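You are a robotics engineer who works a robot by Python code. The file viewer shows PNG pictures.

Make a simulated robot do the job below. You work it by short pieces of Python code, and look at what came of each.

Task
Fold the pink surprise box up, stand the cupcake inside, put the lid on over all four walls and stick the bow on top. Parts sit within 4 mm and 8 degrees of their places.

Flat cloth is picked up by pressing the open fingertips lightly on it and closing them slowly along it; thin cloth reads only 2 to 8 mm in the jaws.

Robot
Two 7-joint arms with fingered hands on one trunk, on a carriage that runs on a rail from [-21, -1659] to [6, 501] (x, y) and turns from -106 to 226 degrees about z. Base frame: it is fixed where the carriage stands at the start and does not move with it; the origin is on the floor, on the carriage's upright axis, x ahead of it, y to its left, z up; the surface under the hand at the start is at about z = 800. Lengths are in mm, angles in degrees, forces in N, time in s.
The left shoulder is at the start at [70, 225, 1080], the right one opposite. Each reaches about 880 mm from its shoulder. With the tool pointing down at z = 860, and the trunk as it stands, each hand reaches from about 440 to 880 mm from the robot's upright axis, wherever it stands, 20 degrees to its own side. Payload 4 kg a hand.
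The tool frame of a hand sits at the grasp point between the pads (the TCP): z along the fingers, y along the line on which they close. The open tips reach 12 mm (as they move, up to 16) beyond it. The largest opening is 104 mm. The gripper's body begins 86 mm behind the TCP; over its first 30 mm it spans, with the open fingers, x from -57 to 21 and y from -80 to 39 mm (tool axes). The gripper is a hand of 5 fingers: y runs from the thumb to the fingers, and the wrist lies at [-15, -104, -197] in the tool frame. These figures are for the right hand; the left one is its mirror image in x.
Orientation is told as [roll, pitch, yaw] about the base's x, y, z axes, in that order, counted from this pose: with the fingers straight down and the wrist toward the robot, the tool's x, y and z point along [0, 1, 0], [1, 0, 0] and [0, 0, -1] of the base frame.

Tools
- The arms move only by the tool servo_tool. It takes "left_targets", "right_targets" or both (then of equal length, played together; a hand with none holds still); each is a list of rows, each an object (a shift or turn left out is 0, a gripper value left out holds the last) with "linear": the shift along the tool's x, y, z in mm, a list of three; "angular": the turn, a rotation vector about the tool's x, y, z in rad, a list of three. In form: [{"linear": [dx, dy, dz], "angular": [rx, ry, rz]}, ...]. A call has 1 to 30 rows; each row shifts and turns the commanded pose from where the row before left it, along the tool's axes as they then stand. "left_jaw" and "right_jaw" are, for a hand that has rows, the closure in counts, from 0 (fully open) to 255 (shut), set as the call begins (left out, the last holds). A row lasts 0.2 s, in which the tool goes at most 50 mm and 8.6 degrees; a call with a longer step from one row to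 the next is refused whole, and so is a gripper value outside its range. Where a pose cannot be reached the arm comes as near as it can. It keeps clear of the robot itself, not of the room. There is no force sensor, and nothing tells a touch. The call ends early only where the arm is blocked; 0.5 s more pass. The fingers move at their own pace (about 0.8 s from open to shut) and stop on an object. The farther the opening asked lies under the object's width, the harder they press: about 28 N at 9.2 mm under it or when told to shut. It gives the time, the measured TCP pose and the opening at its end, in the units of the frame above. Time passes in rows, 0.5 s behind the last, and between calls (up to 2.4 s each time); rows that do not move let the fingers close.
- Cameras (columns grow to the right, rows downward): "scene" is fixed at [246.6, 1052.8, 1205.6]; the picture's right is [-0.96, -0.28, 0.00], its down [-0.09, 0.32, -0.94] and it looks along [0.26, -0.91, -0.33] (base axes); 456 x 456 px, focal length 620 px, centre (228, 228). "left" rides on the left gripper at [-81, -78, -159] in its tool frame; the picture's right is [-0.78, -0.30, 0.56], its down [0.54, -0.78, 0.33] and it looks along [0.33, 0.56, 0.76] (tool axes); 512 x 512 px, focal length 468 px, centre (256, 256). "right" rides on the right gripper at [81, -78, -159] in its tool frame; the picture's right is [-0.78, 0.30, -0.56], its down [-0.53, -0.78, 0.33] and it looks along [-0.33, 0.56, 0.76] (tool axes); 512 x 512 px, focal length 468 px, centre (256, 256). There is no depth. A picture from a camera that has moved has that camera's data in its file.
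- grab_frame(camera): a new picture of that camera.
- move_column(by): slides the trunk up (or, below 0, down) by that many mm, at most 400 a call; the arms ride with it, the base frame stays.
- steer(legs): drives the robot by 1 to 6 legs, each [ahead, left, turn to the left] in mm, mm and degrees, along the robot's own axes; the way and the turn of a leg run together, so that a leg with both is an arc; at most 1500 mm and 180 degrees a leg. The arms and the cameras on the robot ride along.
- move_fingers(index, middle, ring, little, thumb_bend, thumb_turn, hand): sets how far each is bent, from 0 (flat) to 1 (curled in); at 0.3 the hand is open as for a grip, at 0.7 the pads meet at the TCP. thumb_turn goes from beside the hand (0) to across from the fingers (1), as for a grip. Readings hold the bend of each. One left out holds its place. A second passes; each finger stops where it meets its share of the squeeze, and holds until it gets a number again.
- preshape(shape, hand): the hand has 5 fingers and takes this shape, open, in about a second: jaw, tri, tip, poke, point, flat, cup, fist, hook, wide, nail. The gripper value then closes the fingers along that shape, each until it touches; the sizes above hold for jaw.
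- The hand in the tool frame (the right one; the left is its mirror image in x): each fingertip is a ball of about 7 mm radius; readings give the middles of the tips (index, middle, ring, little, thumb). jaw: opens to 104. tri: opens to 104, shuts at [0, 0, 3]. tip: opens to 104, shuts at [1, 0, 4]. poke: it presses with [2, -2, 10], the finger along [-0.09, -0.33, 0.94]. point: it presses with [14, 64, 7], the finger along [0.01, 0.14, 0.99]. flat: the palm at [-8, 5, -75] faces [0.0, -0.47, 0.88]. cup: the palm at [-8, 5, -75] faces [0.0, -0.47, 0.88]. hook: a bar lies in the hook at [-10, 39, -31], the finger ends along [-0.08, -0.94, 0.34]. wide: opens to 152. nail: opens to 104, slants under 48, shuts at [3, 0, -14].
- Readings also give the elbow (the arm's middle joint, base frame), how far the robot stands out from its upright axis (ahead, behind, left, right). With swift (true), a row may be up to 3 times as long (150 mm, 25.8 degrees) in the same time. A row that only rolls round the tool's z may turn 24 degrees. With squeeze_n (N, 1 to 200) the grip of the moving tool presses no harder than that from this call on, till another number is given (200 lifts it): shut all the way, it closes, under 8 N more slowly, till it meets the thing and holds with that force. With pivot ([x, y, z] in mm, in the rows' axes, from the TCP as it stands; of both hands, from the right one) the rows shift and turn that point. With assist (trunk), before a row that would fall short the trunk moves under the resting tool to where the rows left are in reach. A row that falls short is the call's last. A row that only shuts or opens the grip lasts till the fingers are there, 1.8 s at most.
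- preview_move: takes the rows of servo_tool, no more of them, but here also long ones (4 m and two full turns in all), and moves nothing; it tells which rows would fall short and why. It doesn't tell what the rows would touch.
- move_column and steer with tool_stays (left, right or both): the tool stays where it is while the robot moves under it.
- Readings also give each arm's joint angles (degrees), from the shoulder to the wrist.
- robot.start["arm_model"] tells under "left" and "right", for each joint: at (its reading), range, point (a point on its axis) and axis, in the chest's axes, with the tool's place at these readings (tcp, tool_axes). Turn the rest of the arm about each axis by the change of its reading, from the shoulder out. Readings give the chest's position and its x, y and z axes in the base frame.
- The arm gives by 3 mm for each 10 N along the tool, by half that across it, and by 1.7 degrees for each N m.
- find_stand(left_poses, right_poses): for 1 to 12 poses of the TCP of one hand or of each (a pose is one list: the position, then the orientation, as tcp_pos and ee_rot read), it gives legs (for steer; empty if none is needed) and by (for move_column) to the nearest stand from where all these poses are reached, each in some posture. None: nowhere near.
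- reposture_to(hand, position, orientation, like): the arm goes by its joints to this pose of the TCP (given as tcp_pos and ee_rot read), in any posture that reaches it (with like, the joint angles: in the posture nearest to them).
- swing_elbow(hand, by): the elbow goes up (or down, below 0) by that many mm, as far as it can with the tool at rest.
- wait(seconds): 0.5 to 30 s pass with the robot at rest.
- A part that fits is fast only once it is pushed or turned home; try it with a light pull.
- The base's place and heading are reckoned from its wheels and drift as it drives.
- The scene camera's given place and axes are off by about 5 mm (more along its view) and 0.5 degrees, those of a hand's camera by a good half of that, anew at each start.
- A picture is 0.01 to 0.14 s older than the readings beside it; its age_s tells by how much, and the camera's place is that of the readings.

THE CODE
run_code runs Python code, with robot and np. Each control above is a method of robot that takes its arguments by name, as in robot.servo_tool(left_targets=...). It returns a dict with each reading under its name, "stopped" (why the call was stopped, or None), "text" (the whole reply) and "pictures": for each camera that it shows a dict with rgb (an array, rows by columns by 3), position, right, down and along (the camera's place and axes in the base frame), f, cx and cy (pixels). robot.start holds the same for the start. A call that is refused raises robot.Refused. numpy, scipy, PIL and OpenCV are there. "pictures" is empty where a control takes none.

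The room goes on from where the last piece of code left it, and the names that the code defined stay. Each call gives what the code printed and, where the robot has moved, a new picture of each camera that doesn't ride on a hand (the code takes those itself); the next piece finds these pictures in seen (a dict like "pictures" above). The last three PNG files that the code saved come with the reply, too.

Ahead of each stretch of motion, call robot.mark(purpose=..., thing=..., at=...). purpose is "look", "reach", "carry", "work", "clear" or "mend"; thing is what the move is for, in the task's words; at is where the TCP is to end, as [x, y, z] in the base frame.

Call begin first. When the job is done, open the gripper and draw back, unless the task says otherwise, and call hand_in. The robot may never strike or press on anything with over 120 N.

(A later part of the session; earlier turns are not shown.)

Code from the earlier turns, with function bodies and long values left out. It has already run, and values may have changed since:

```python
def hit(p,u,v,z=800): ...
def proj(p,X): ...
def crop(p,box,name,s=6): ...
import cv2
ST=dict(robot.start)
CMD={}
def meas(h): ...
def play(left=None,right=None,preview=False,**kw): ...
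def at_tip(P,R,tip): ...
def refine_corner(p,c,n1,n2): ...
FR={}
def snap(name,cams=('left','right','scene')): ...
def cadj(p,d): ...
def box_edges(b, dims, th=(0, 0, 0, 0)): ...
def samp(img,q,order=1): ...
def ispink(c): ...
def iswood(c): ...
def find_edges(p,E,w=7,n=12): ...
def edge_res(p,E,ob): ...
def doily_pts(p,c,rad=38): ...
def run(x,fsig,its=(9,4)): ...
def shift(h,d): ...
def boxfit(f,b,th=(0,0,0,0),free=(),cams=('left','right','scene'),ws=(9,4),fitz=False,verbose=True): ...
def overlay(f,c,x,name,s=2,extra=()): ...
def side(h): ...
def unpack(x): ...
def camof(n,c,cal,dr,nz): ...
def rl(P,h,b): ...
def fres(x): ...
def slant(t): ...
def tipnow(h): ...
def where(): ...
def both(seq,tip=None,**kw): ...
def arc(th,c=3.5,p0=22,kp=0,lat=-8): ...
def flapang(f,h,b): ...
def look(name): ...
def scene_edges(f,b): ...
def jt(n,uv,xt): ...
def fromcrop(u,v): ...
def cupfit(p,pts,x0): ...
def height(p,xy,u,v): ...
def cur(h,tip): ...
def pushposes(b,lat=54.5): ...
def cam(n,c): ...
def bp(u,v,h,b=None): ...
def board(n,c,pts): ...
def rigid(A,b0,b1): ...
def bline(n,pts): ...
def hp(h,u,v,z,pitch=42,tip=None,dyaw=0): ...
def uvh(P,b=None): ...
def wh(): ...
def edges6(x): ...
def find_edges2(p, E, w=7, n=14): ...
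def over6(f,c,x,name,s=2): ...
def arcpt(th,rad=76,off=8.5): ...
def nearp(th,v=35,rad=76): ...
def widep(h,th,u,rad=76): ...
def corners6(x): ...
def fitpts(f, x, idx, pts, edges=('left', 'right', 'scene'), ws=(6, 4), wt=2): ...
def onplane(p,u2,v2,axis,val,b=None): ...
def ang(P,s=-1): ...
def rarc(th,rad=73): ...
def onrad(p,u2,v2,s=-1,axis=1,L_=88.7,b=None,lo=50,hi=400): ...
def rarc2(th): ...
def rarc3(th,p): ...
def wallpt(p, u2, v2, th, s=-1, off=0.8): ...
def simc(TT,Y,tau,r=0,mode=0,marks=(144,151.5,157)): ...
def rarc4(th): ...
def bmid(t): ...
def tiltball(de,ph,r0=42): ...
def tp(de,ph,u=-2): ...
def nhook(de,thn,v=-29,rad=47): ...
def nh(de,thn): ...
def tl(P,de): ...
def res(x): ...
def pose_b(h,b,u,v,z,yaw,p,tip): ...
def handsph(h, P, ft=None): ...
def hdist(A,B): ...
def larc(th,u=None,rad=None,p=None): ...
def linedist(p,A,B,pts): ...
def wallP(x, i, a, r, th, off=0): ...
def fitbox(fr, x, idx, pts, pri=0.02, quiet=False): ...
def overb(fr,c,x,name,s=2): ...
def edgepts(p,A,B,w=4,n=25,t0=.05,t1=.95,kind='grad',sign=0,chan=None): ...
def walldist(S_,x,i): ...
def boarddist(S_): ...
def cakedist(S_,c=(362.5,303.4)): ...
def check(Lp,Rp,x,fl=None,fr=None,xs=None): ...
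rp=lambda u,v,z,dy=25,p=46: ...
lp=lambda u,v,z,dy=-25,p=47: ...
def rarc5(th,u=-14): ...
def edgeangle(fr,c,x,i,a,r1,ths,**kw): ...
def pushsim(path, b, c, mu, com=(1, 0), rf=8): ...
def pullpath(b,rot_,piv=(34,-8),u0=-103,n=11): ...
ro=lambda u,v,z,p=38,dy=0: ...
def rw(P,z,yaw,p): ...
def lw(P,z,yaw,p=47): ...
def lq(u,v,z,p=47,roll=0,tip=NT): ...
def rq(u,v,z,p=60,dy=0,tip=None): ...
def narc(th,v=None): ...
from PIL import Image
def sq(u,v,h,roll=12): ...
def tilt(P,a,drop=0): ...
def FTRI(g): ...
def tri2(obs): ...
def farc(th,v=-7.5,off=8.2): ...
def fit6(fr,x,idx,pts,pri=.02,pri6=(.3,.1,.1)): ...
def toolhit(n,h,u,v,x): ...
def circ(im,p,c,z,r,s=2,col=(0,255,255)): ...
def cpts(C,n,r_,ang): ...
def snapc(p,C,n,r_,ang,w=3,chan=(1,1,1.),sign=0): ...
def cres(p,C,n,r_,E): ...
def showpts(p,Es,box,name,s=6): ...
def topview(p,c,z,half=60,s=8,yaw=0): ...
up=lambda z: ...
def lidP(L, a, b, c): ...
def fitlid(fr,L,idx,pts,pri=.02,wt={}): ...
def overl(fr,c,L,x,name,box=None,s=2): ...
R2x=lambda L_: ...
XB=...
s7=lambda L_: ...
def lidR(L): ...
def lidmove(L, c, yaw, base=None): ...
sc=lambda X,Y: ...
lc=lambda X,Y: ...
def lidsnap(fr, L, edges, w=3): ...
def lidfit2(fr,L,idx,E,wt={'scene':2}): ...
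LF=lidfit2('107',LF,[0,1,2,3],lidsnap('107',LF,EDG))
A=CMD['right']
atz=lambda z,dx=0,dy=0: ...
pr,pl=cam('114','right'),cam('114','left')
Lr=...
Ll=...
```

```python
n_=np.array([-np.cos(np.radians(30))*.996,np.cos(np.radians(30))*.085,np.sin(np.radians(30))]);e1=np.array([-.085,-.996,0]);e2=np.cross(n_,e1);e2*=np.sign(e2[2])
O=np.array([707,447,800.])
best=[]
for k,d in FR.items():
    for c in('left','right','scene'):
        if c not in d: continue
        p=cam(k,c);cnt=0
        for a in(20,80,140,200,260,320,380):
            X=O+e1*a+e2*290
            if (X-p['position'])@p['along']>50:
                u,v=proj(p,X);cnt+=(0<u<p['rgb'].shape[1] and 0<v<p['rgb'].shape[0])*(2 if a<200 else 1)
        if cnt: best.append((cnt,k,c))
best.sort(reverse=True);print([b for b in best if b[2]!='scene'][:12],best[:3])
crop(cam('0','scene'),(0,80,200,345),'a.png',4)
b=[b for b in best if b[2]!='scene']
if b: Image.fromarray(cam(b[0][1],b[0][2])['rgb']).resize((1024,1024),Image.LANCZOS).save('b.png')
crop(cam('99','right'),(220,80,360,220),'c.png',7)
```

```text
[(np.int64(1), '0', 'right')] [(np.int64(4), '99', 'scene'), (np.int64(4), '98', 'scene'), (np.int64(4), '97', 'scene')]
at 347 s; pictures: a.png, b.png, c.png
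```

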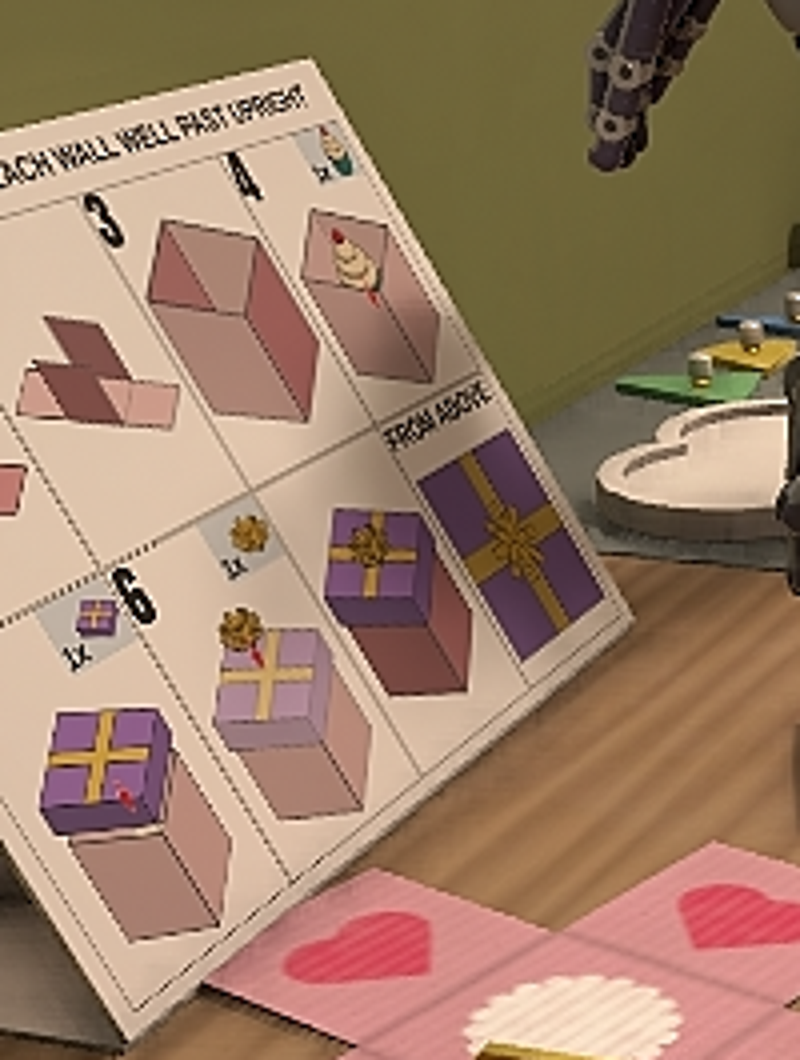

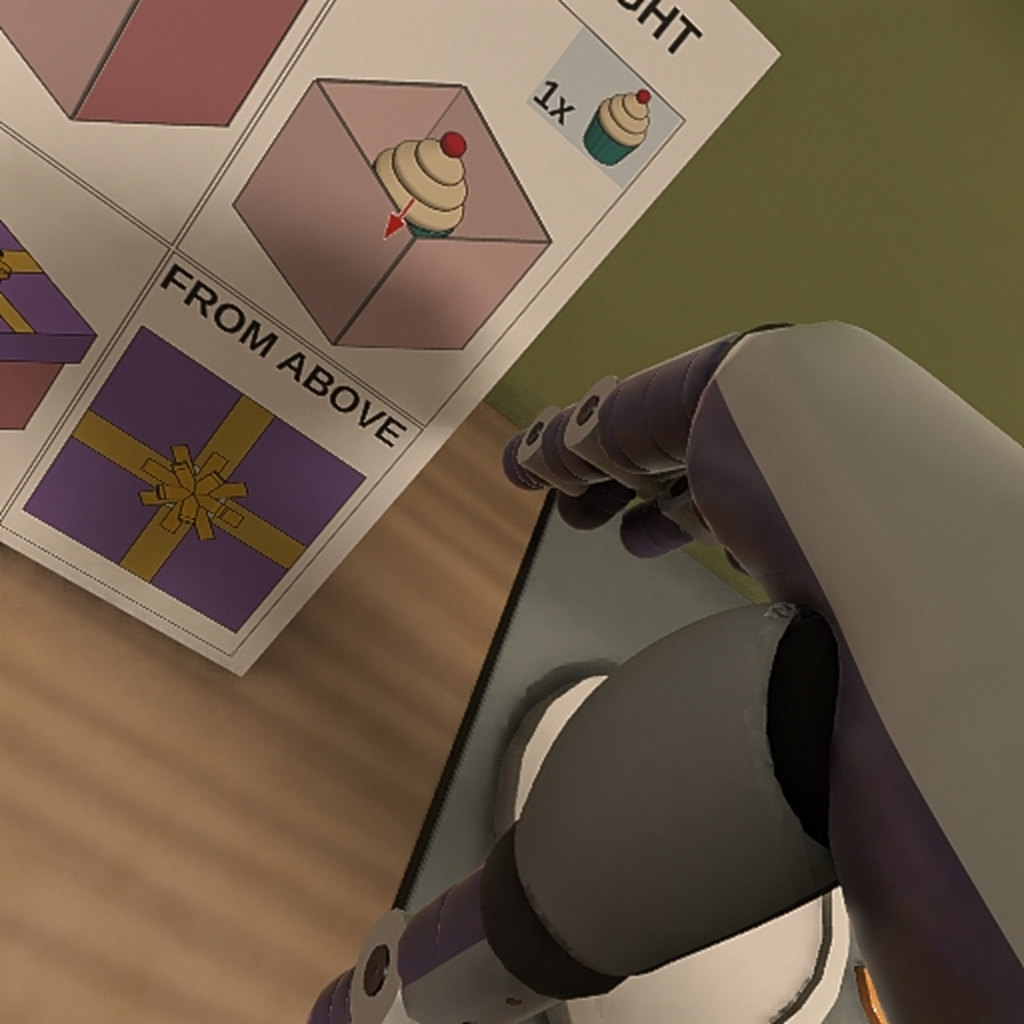

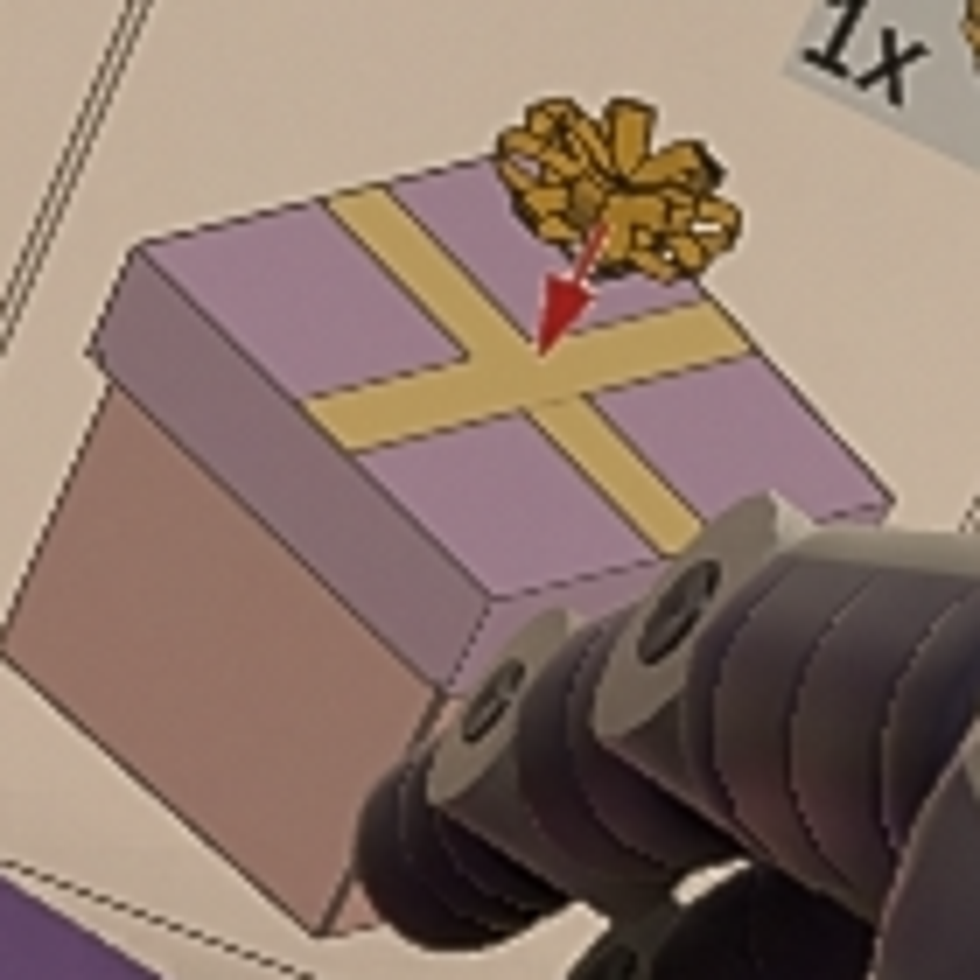

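```python
robot.mark(purpose="carry",thing="bow",at=[float(v) for v in atz(905,0,1.1)[0]])
r=play(right=[atz(z,0,1.1) for z in(914,914,910,907,904.5,903,903,905)],right_jaw=255,squeeze_n=12);print(meas('right')[0],CMD['right'][0],ST['right_fingertips'])
snap('116')
robot.mark(purpose="work",thing="bow (press it on from above)",at=[float(v) for v in atz(922)[0]])
r=play(right=[atz(z,0,1.1) for z in(905,905,906,912,922,932)],right_jaw=115);print(meas('right')[0],ST['right_fingertips'])
snap('117');crop(cam('117','right'),(40,180,340,500),'a.png',3);overl('117','scene',LF,XB,'b.png',(100,210,240,345),7);crop(cam('117','left'),(250,280,512,512),'left.png',4)
```

```text
[539.4 323.  906.4] [539.18 324.68 905.  ] [[9.4, 22.8, 4.5], [-9.7, 23.7, 4.8], [-25.7, -4.2, -66.1], [-36.6, -5.6, -70.4], [-0.2, -28.1, 3.6]]
[538.1 323.5 931.7] [[8.7, 35.1, 4.1], [-8.0, 35.2, 3.8], [-24.9, -6.5, -54.4], [-36.4, -8.4, -62.9], [-0.9, -36.9, 2.8]]
at 352 s; pictures: scene, a.png, b.png, left.png
```

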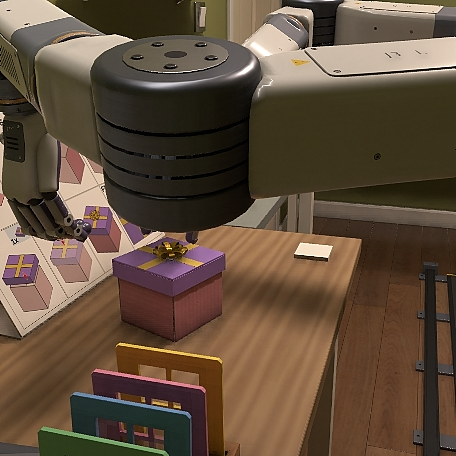

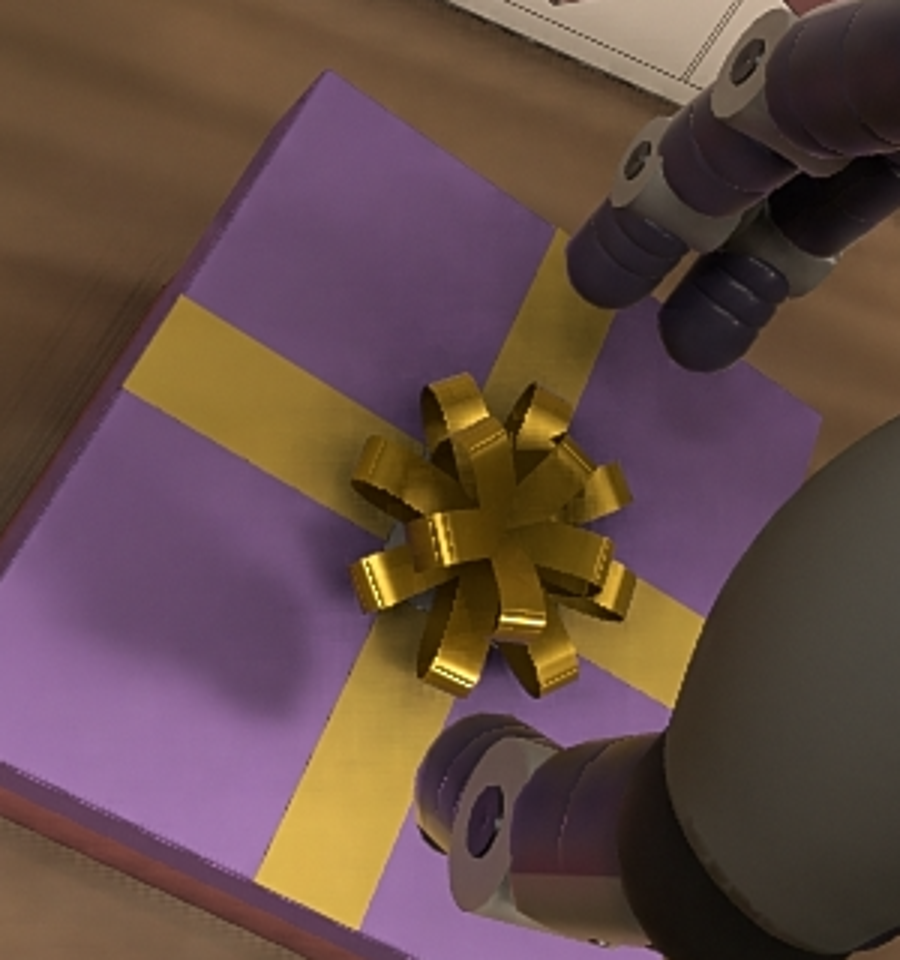

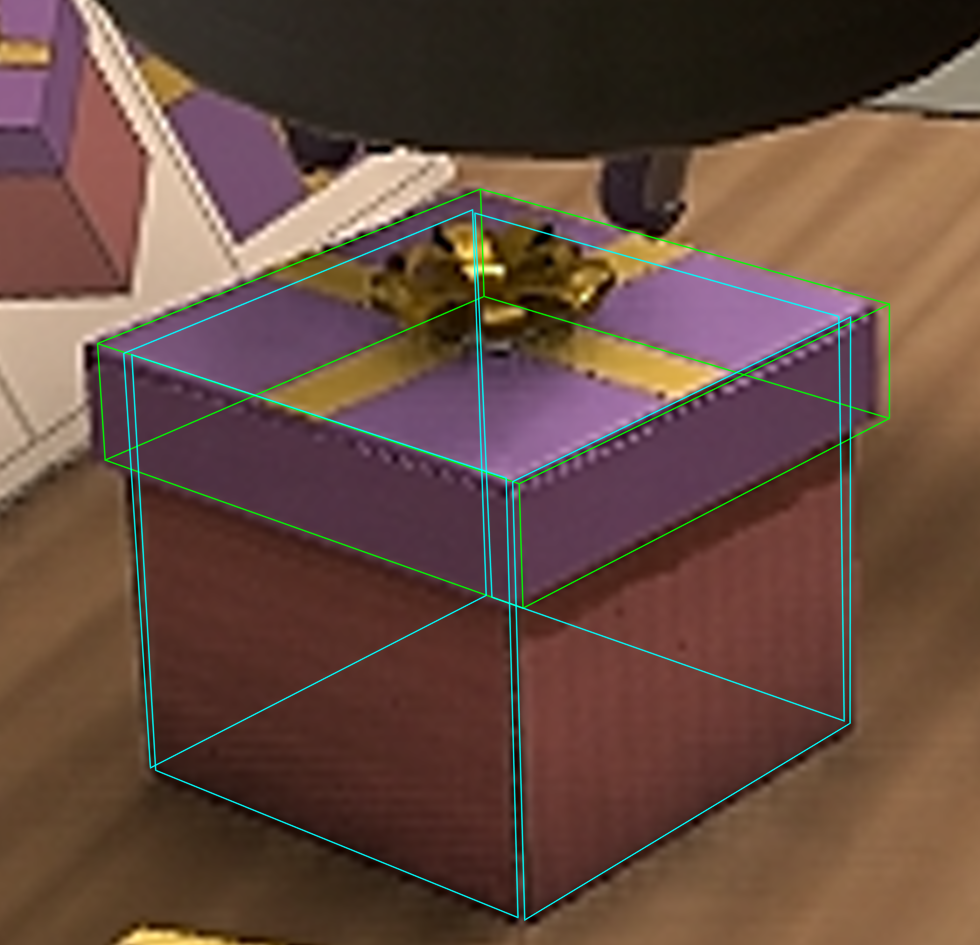

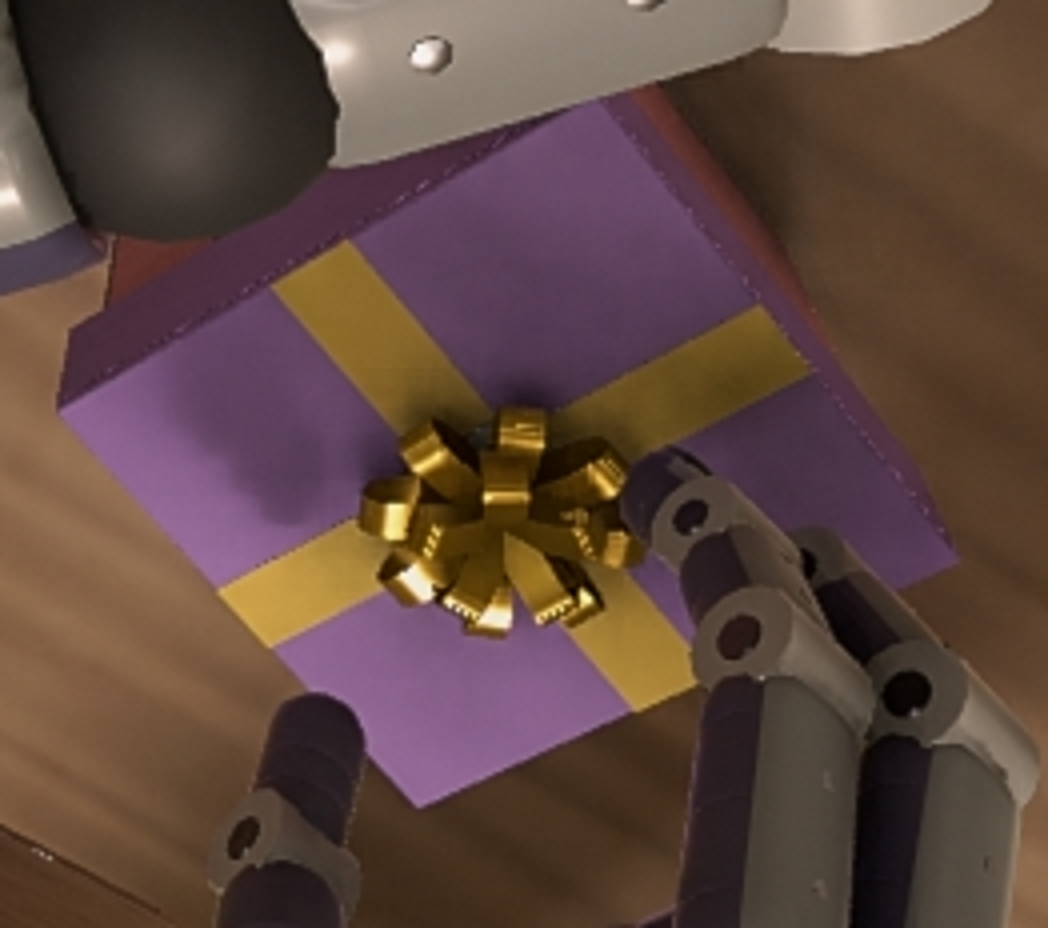

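```python
pr,pl=cam('117','right'),cam('117','left')
Lr=fitlid('117',LF,[0,1,3],[('right',a,b,h,40+u/3,180+v/3) for a,b,h,u,v in[(1,1,0,328,70),(.5,1,0,181,294),(-.5,1,0,123,386),(-1,.5,0,256,880),(-1,-.5,0,359,930),(1,-1,0,823,418),(1,.5,0,557,227)]])
Ll=fitlid('117',LF,[0,1,3],[('left',a,b,h,250+u/4,280+v/4) for a,b,h,u,v in[(-1,1,0,59,410),(.5,1,0,348,239),(-.5,1,0,272,287),(-1,.5,0,217,592),(-1,-.5,0,270,648),(-1,-1,0,420,808),(1,-1,0,959,563),(1,.5,0,761,304),(1,-.5,0,810,372)]])
for z in(903,904,905): print(z,hit(pr,40+503/3,180+529/3,z)[:2]-Lr[:2],hit(pl,250+503/4,280+532/4,z)[:2]-Ll[:2])
for p,c,nm in((pr,Lr,'a.png'),):
    im=topview(p,c,904,40,11,c[3]);im=np.clip(im*1.4,0,255).astype(np.uint8);cv2.circle(im,(440,440),int(23.5*11),(0,255,255),1);cv2.line(im,(0,440),(880,440),(0,255,255),1);cv2.line(im,(440,0),(440,880),(0,255,255),1);Image.fromarray(im).save(nm)
overl('116','scene',LF,XB,'b.png',(100,210,240,345),7);crop(cam('116','right'),(40,180,340,500),'c.png',3)
```

```text
[541.02 322.61 893.03 -21.18   0.     0.    54.62  24.54   8.1 ] [ 0.1 -0.5  0.7  0.5  0.1  1.  -0.8 -0.6  0.  -0.4 -0.2 -0.5 -0.3  0.6]
[540.76 322.13 893.03 -20.9    0.     0.    54.62  24.54   8.1 ] [-1.   0.7  0.5  0.1 -0.5 -0.1 -0.2 -0.8  0.  -0.1 -0.4  0.5  0.8  0.
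 -0.3 -0.2  0.9  0.1]
903 [-1.19 -0.25] [-1.15 -0.4 ]
904 [-1.43  0.28] [-0.5   0.18]
905 [-1.68  0.8 ] [0.15 0.76]
at 352 s; pictures: a.png, b.png, c.png
```

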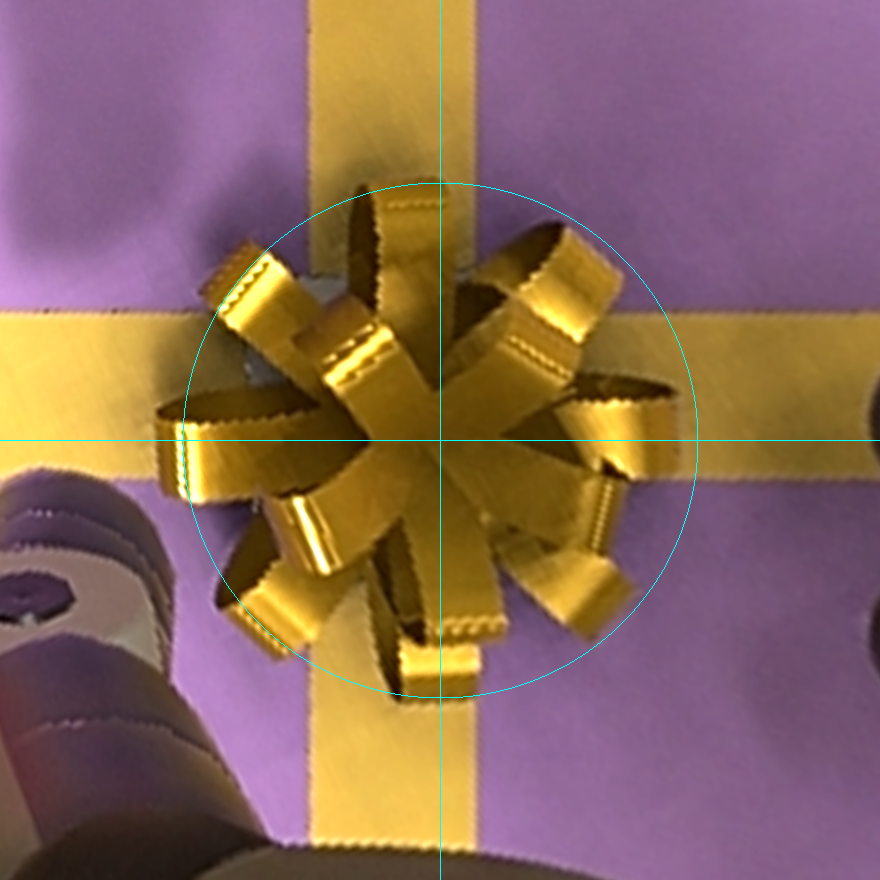

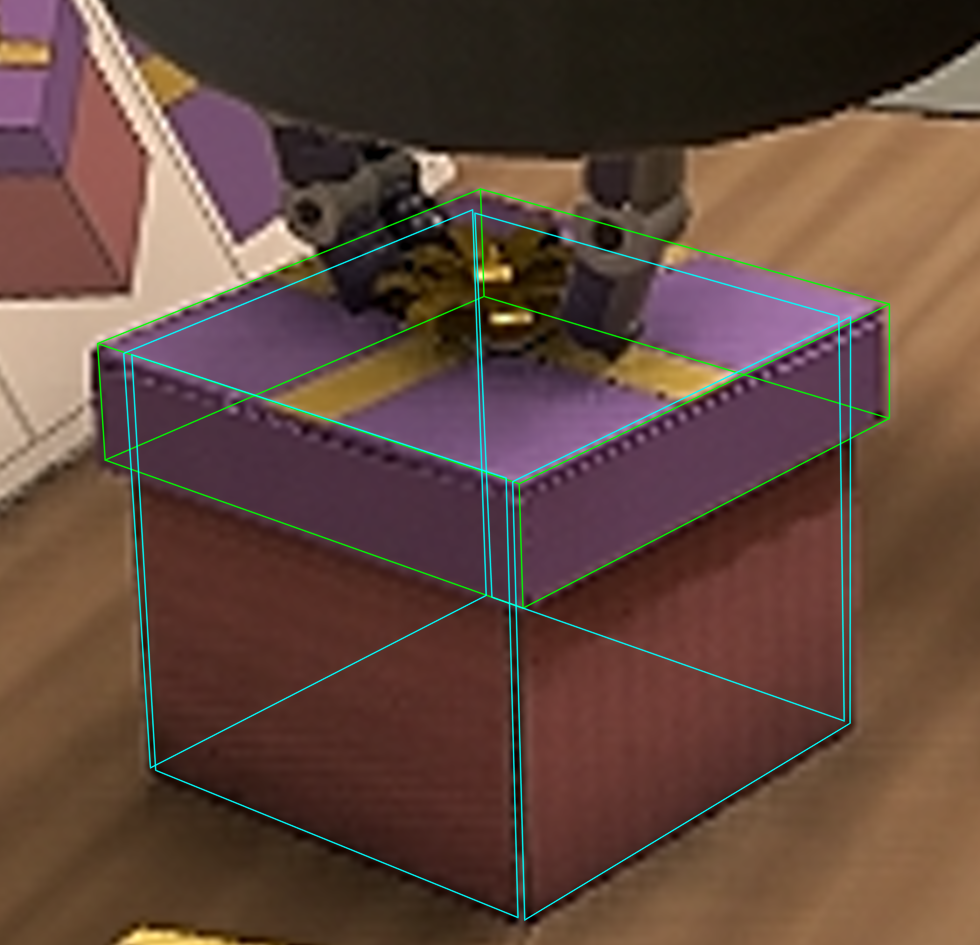

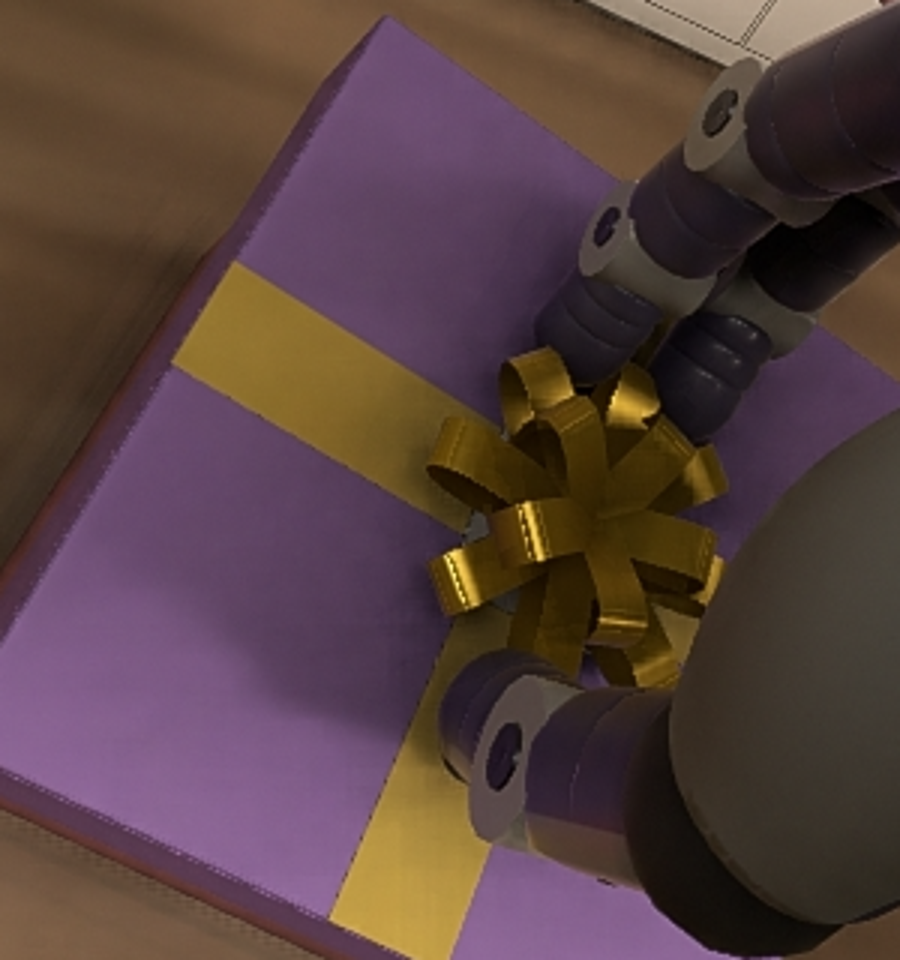

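```python
r=play(right=[atz(z,0,0) for z in(932,932,932,932,928,925,922,919.5,917.5)],right_jaw=250,squeeze_n=12);print(meas('right')[0],CMD['right'][0],ST['right_ee_rot'],ST['right_fingertips'])
snap('118');crop(cam('118','right'),(40,180,340,500),'a.png',3);overl('118','scene',Ll,XB,'b.png',(100,210,240,345),7);crop(cam('118','left'),(250,280,512,512),'left.png',4)
```

```text
[539.9 321.9 919.8] [539.18 323.58 917.5 ] [0.3, 0.0, -19.4] [[8.4, 11.7, 3.4], [-8.0, 15.3, 3.8], [-24.8, -6.5, -56.3], [-36.4, -8.4, -62.9], [0.1, -17.6, 2.7]]
at 354 s; pictures: scene, a.png, b.png, left.png
```

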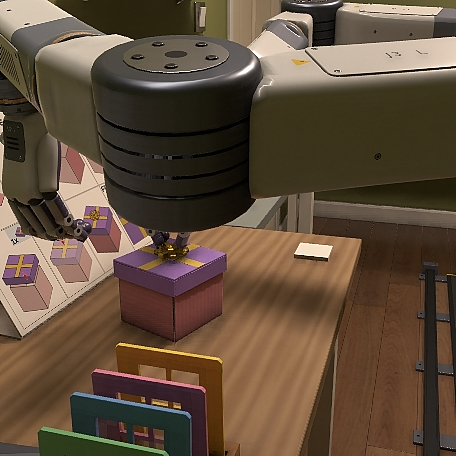

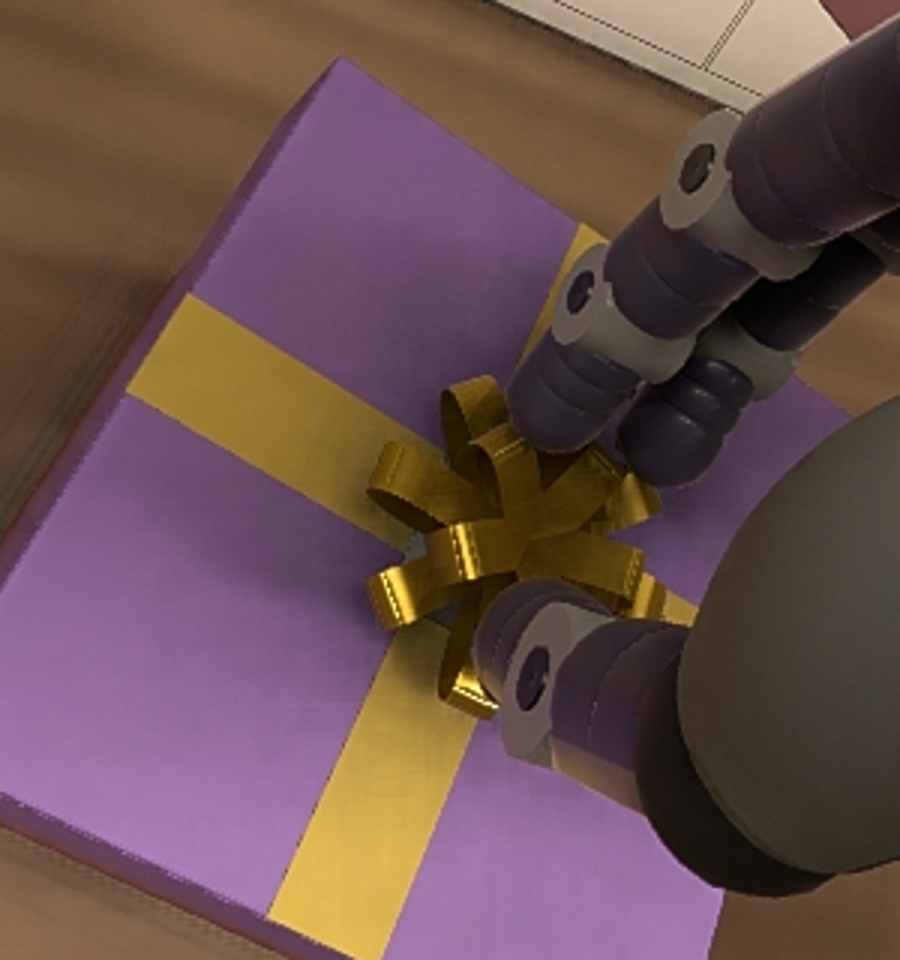

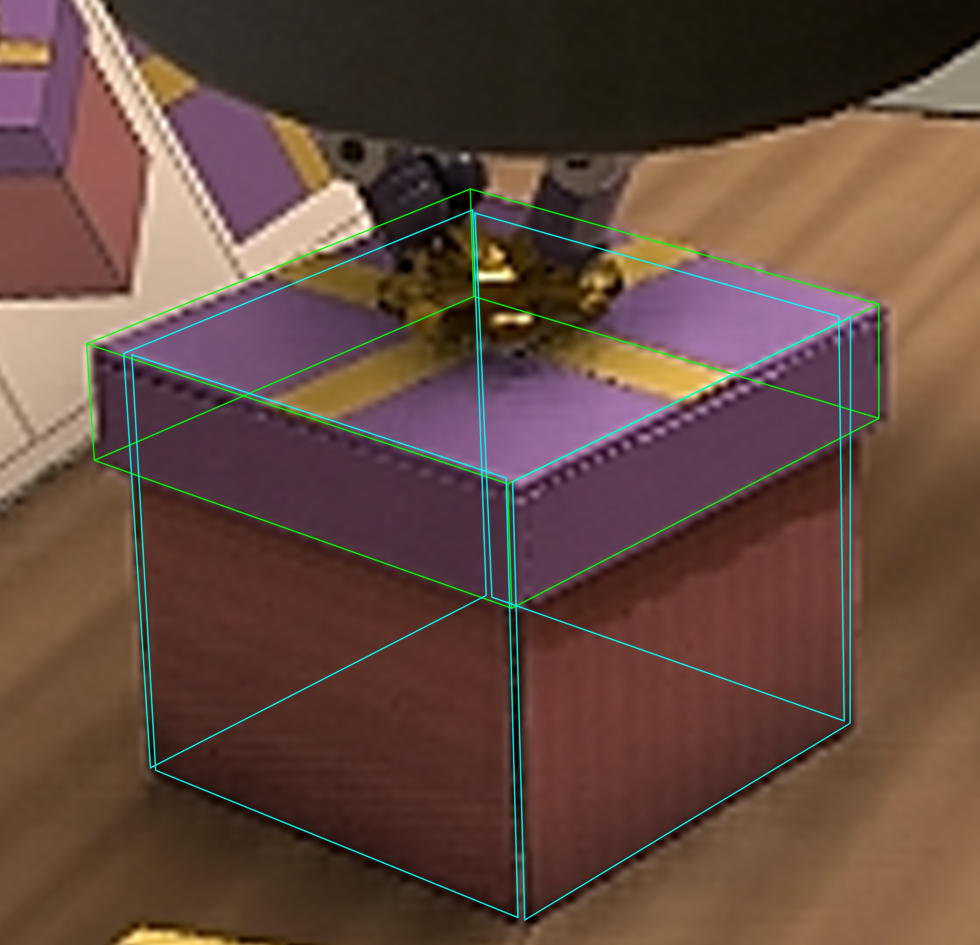

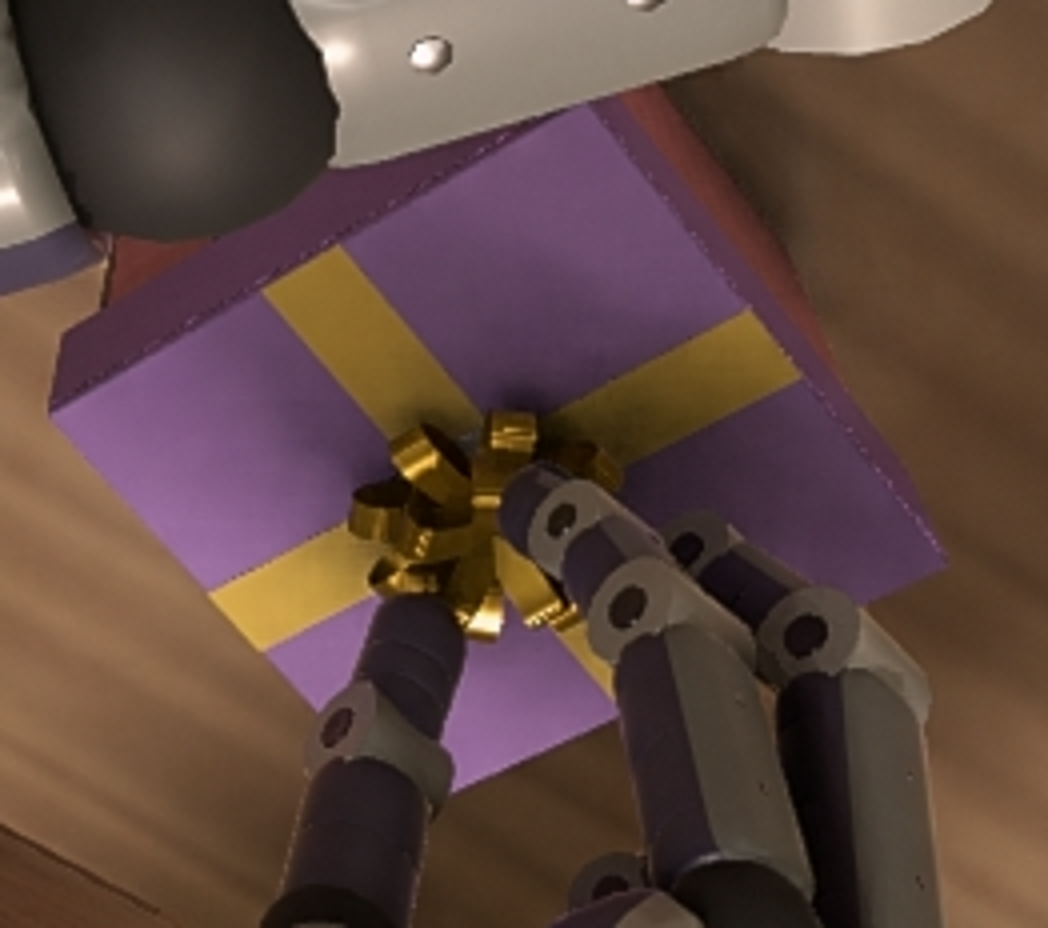

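```python
r=play(right=[atz(z,0,0) for z in(915,912.5,910)+(910,)*10]);print(meas('right')[0],CMD['right'][0],ST['right_ee_rot'],ST['right_fingertips'])
snap('119');crop(cam('119','right'),(40,180,340,500),'a.png',3);overl('119','scene',Ll,XB,'b.png',(100,210,240,345),7);crop(cam('119','left'),(250,280,512,512),'left.png',4)
```

```text
[539.7 322.2 920. ] [539.18 323.58 910.  ] [0.5, -0.2, -19.4] [[8.4, 11.7, 3.4], [-7.8, 14.6, 3.4], [-25.0, -6.2, -61.1], [-37.1, -6.9, -64.3], [-0.2, -14.5, 2.0]]
at 357 s; pictures: scene, a.png, b.png, left.png
```

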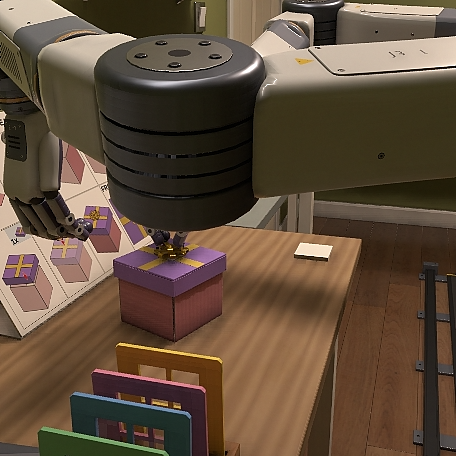

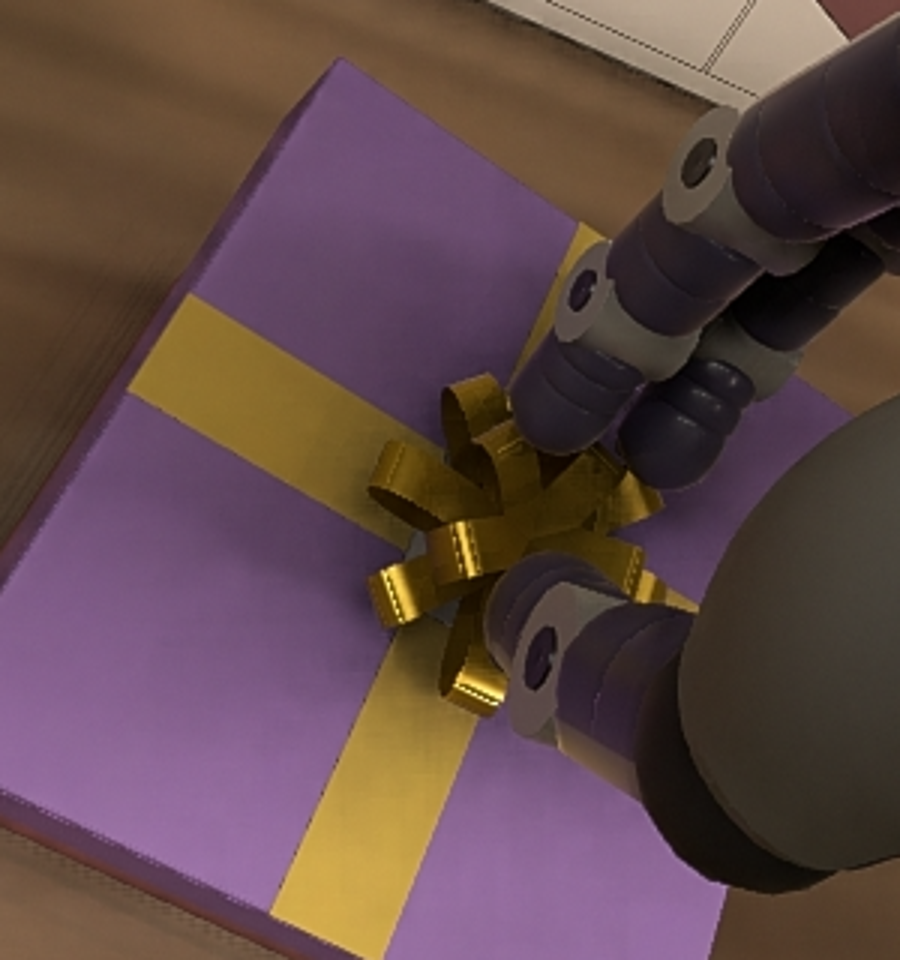

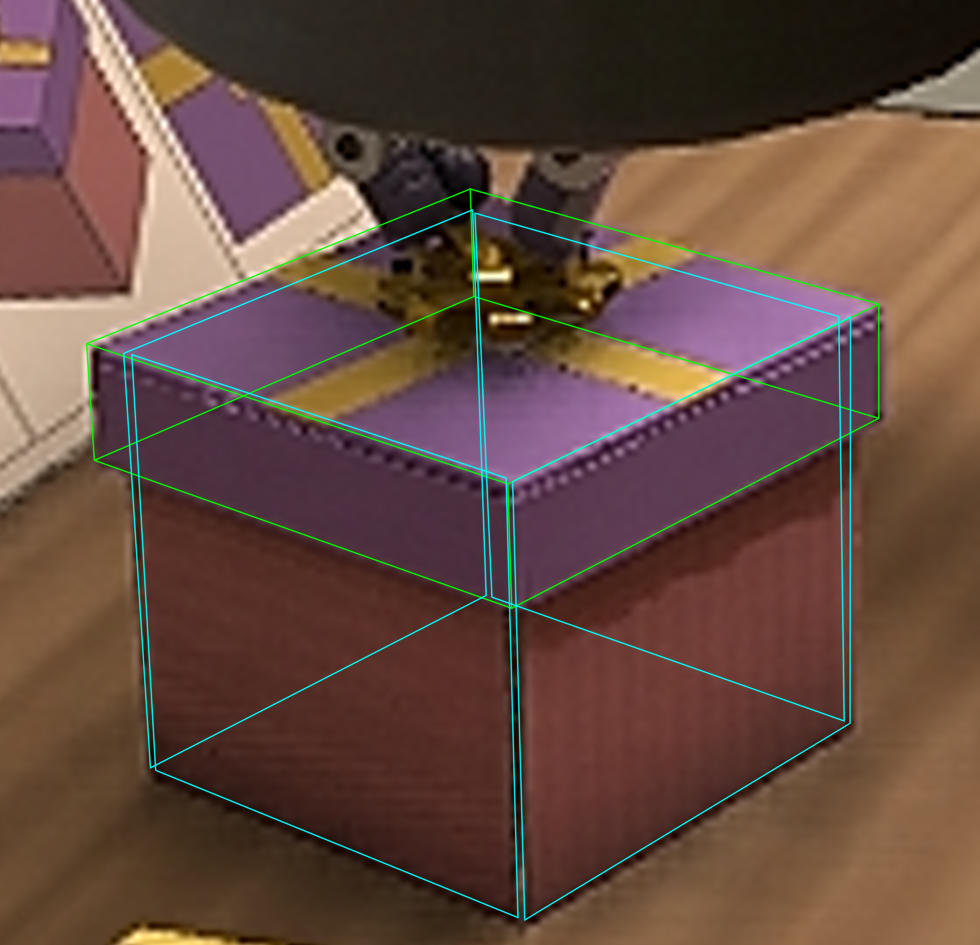

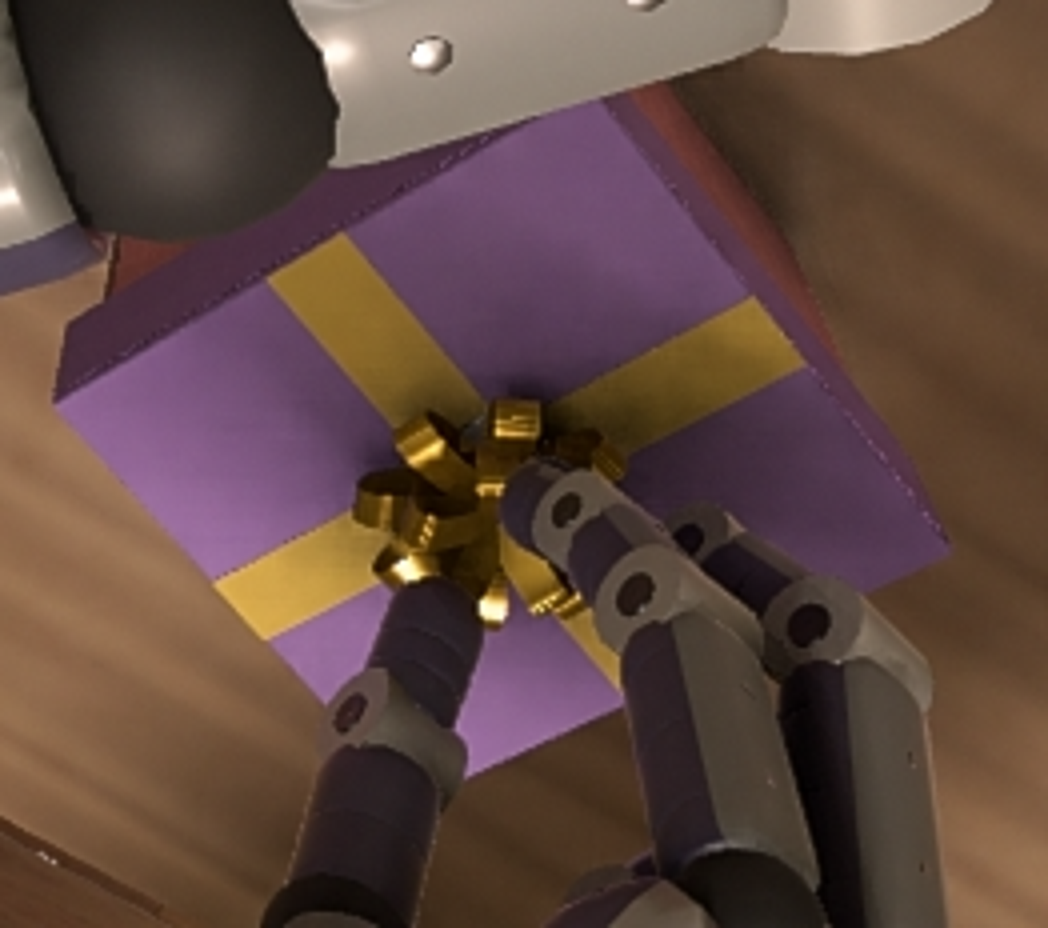

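```python
robot.mark(purpose="clear",thing="bow",at=[float(v) for v in atz(930)[0]])
r=play(right=[atz(z,0,0) for z in(910,910,914,919,925,930)],right_jaw=220);print(meas('right')[0],CMD['right'][0],ST['right_ee_rot'],ST['right_fingertips'])
snap('120');crop(cam('120','right'),(40,180,340,500),'a.png',3);overl('120','scene',Ll,XB,'b.png',(100,210,240,345),7);crop(cam('120','left'),(250,280,512,512),'left.png',4)
```

```text
[538.9 321.6 929.9] [539.18 323.58 930.  ] [0.3, 0.0, -19.3] [[7.5, 14.1, 4.0], [-8.1, 13.9, 2.8], [-25.6, -5.9, -58.7], [-37.1, -6.9, -64.3], [-0.6, -14.0, 2.9]]
at 358 s; pictures: scene, a.png, b.png, left.png
```

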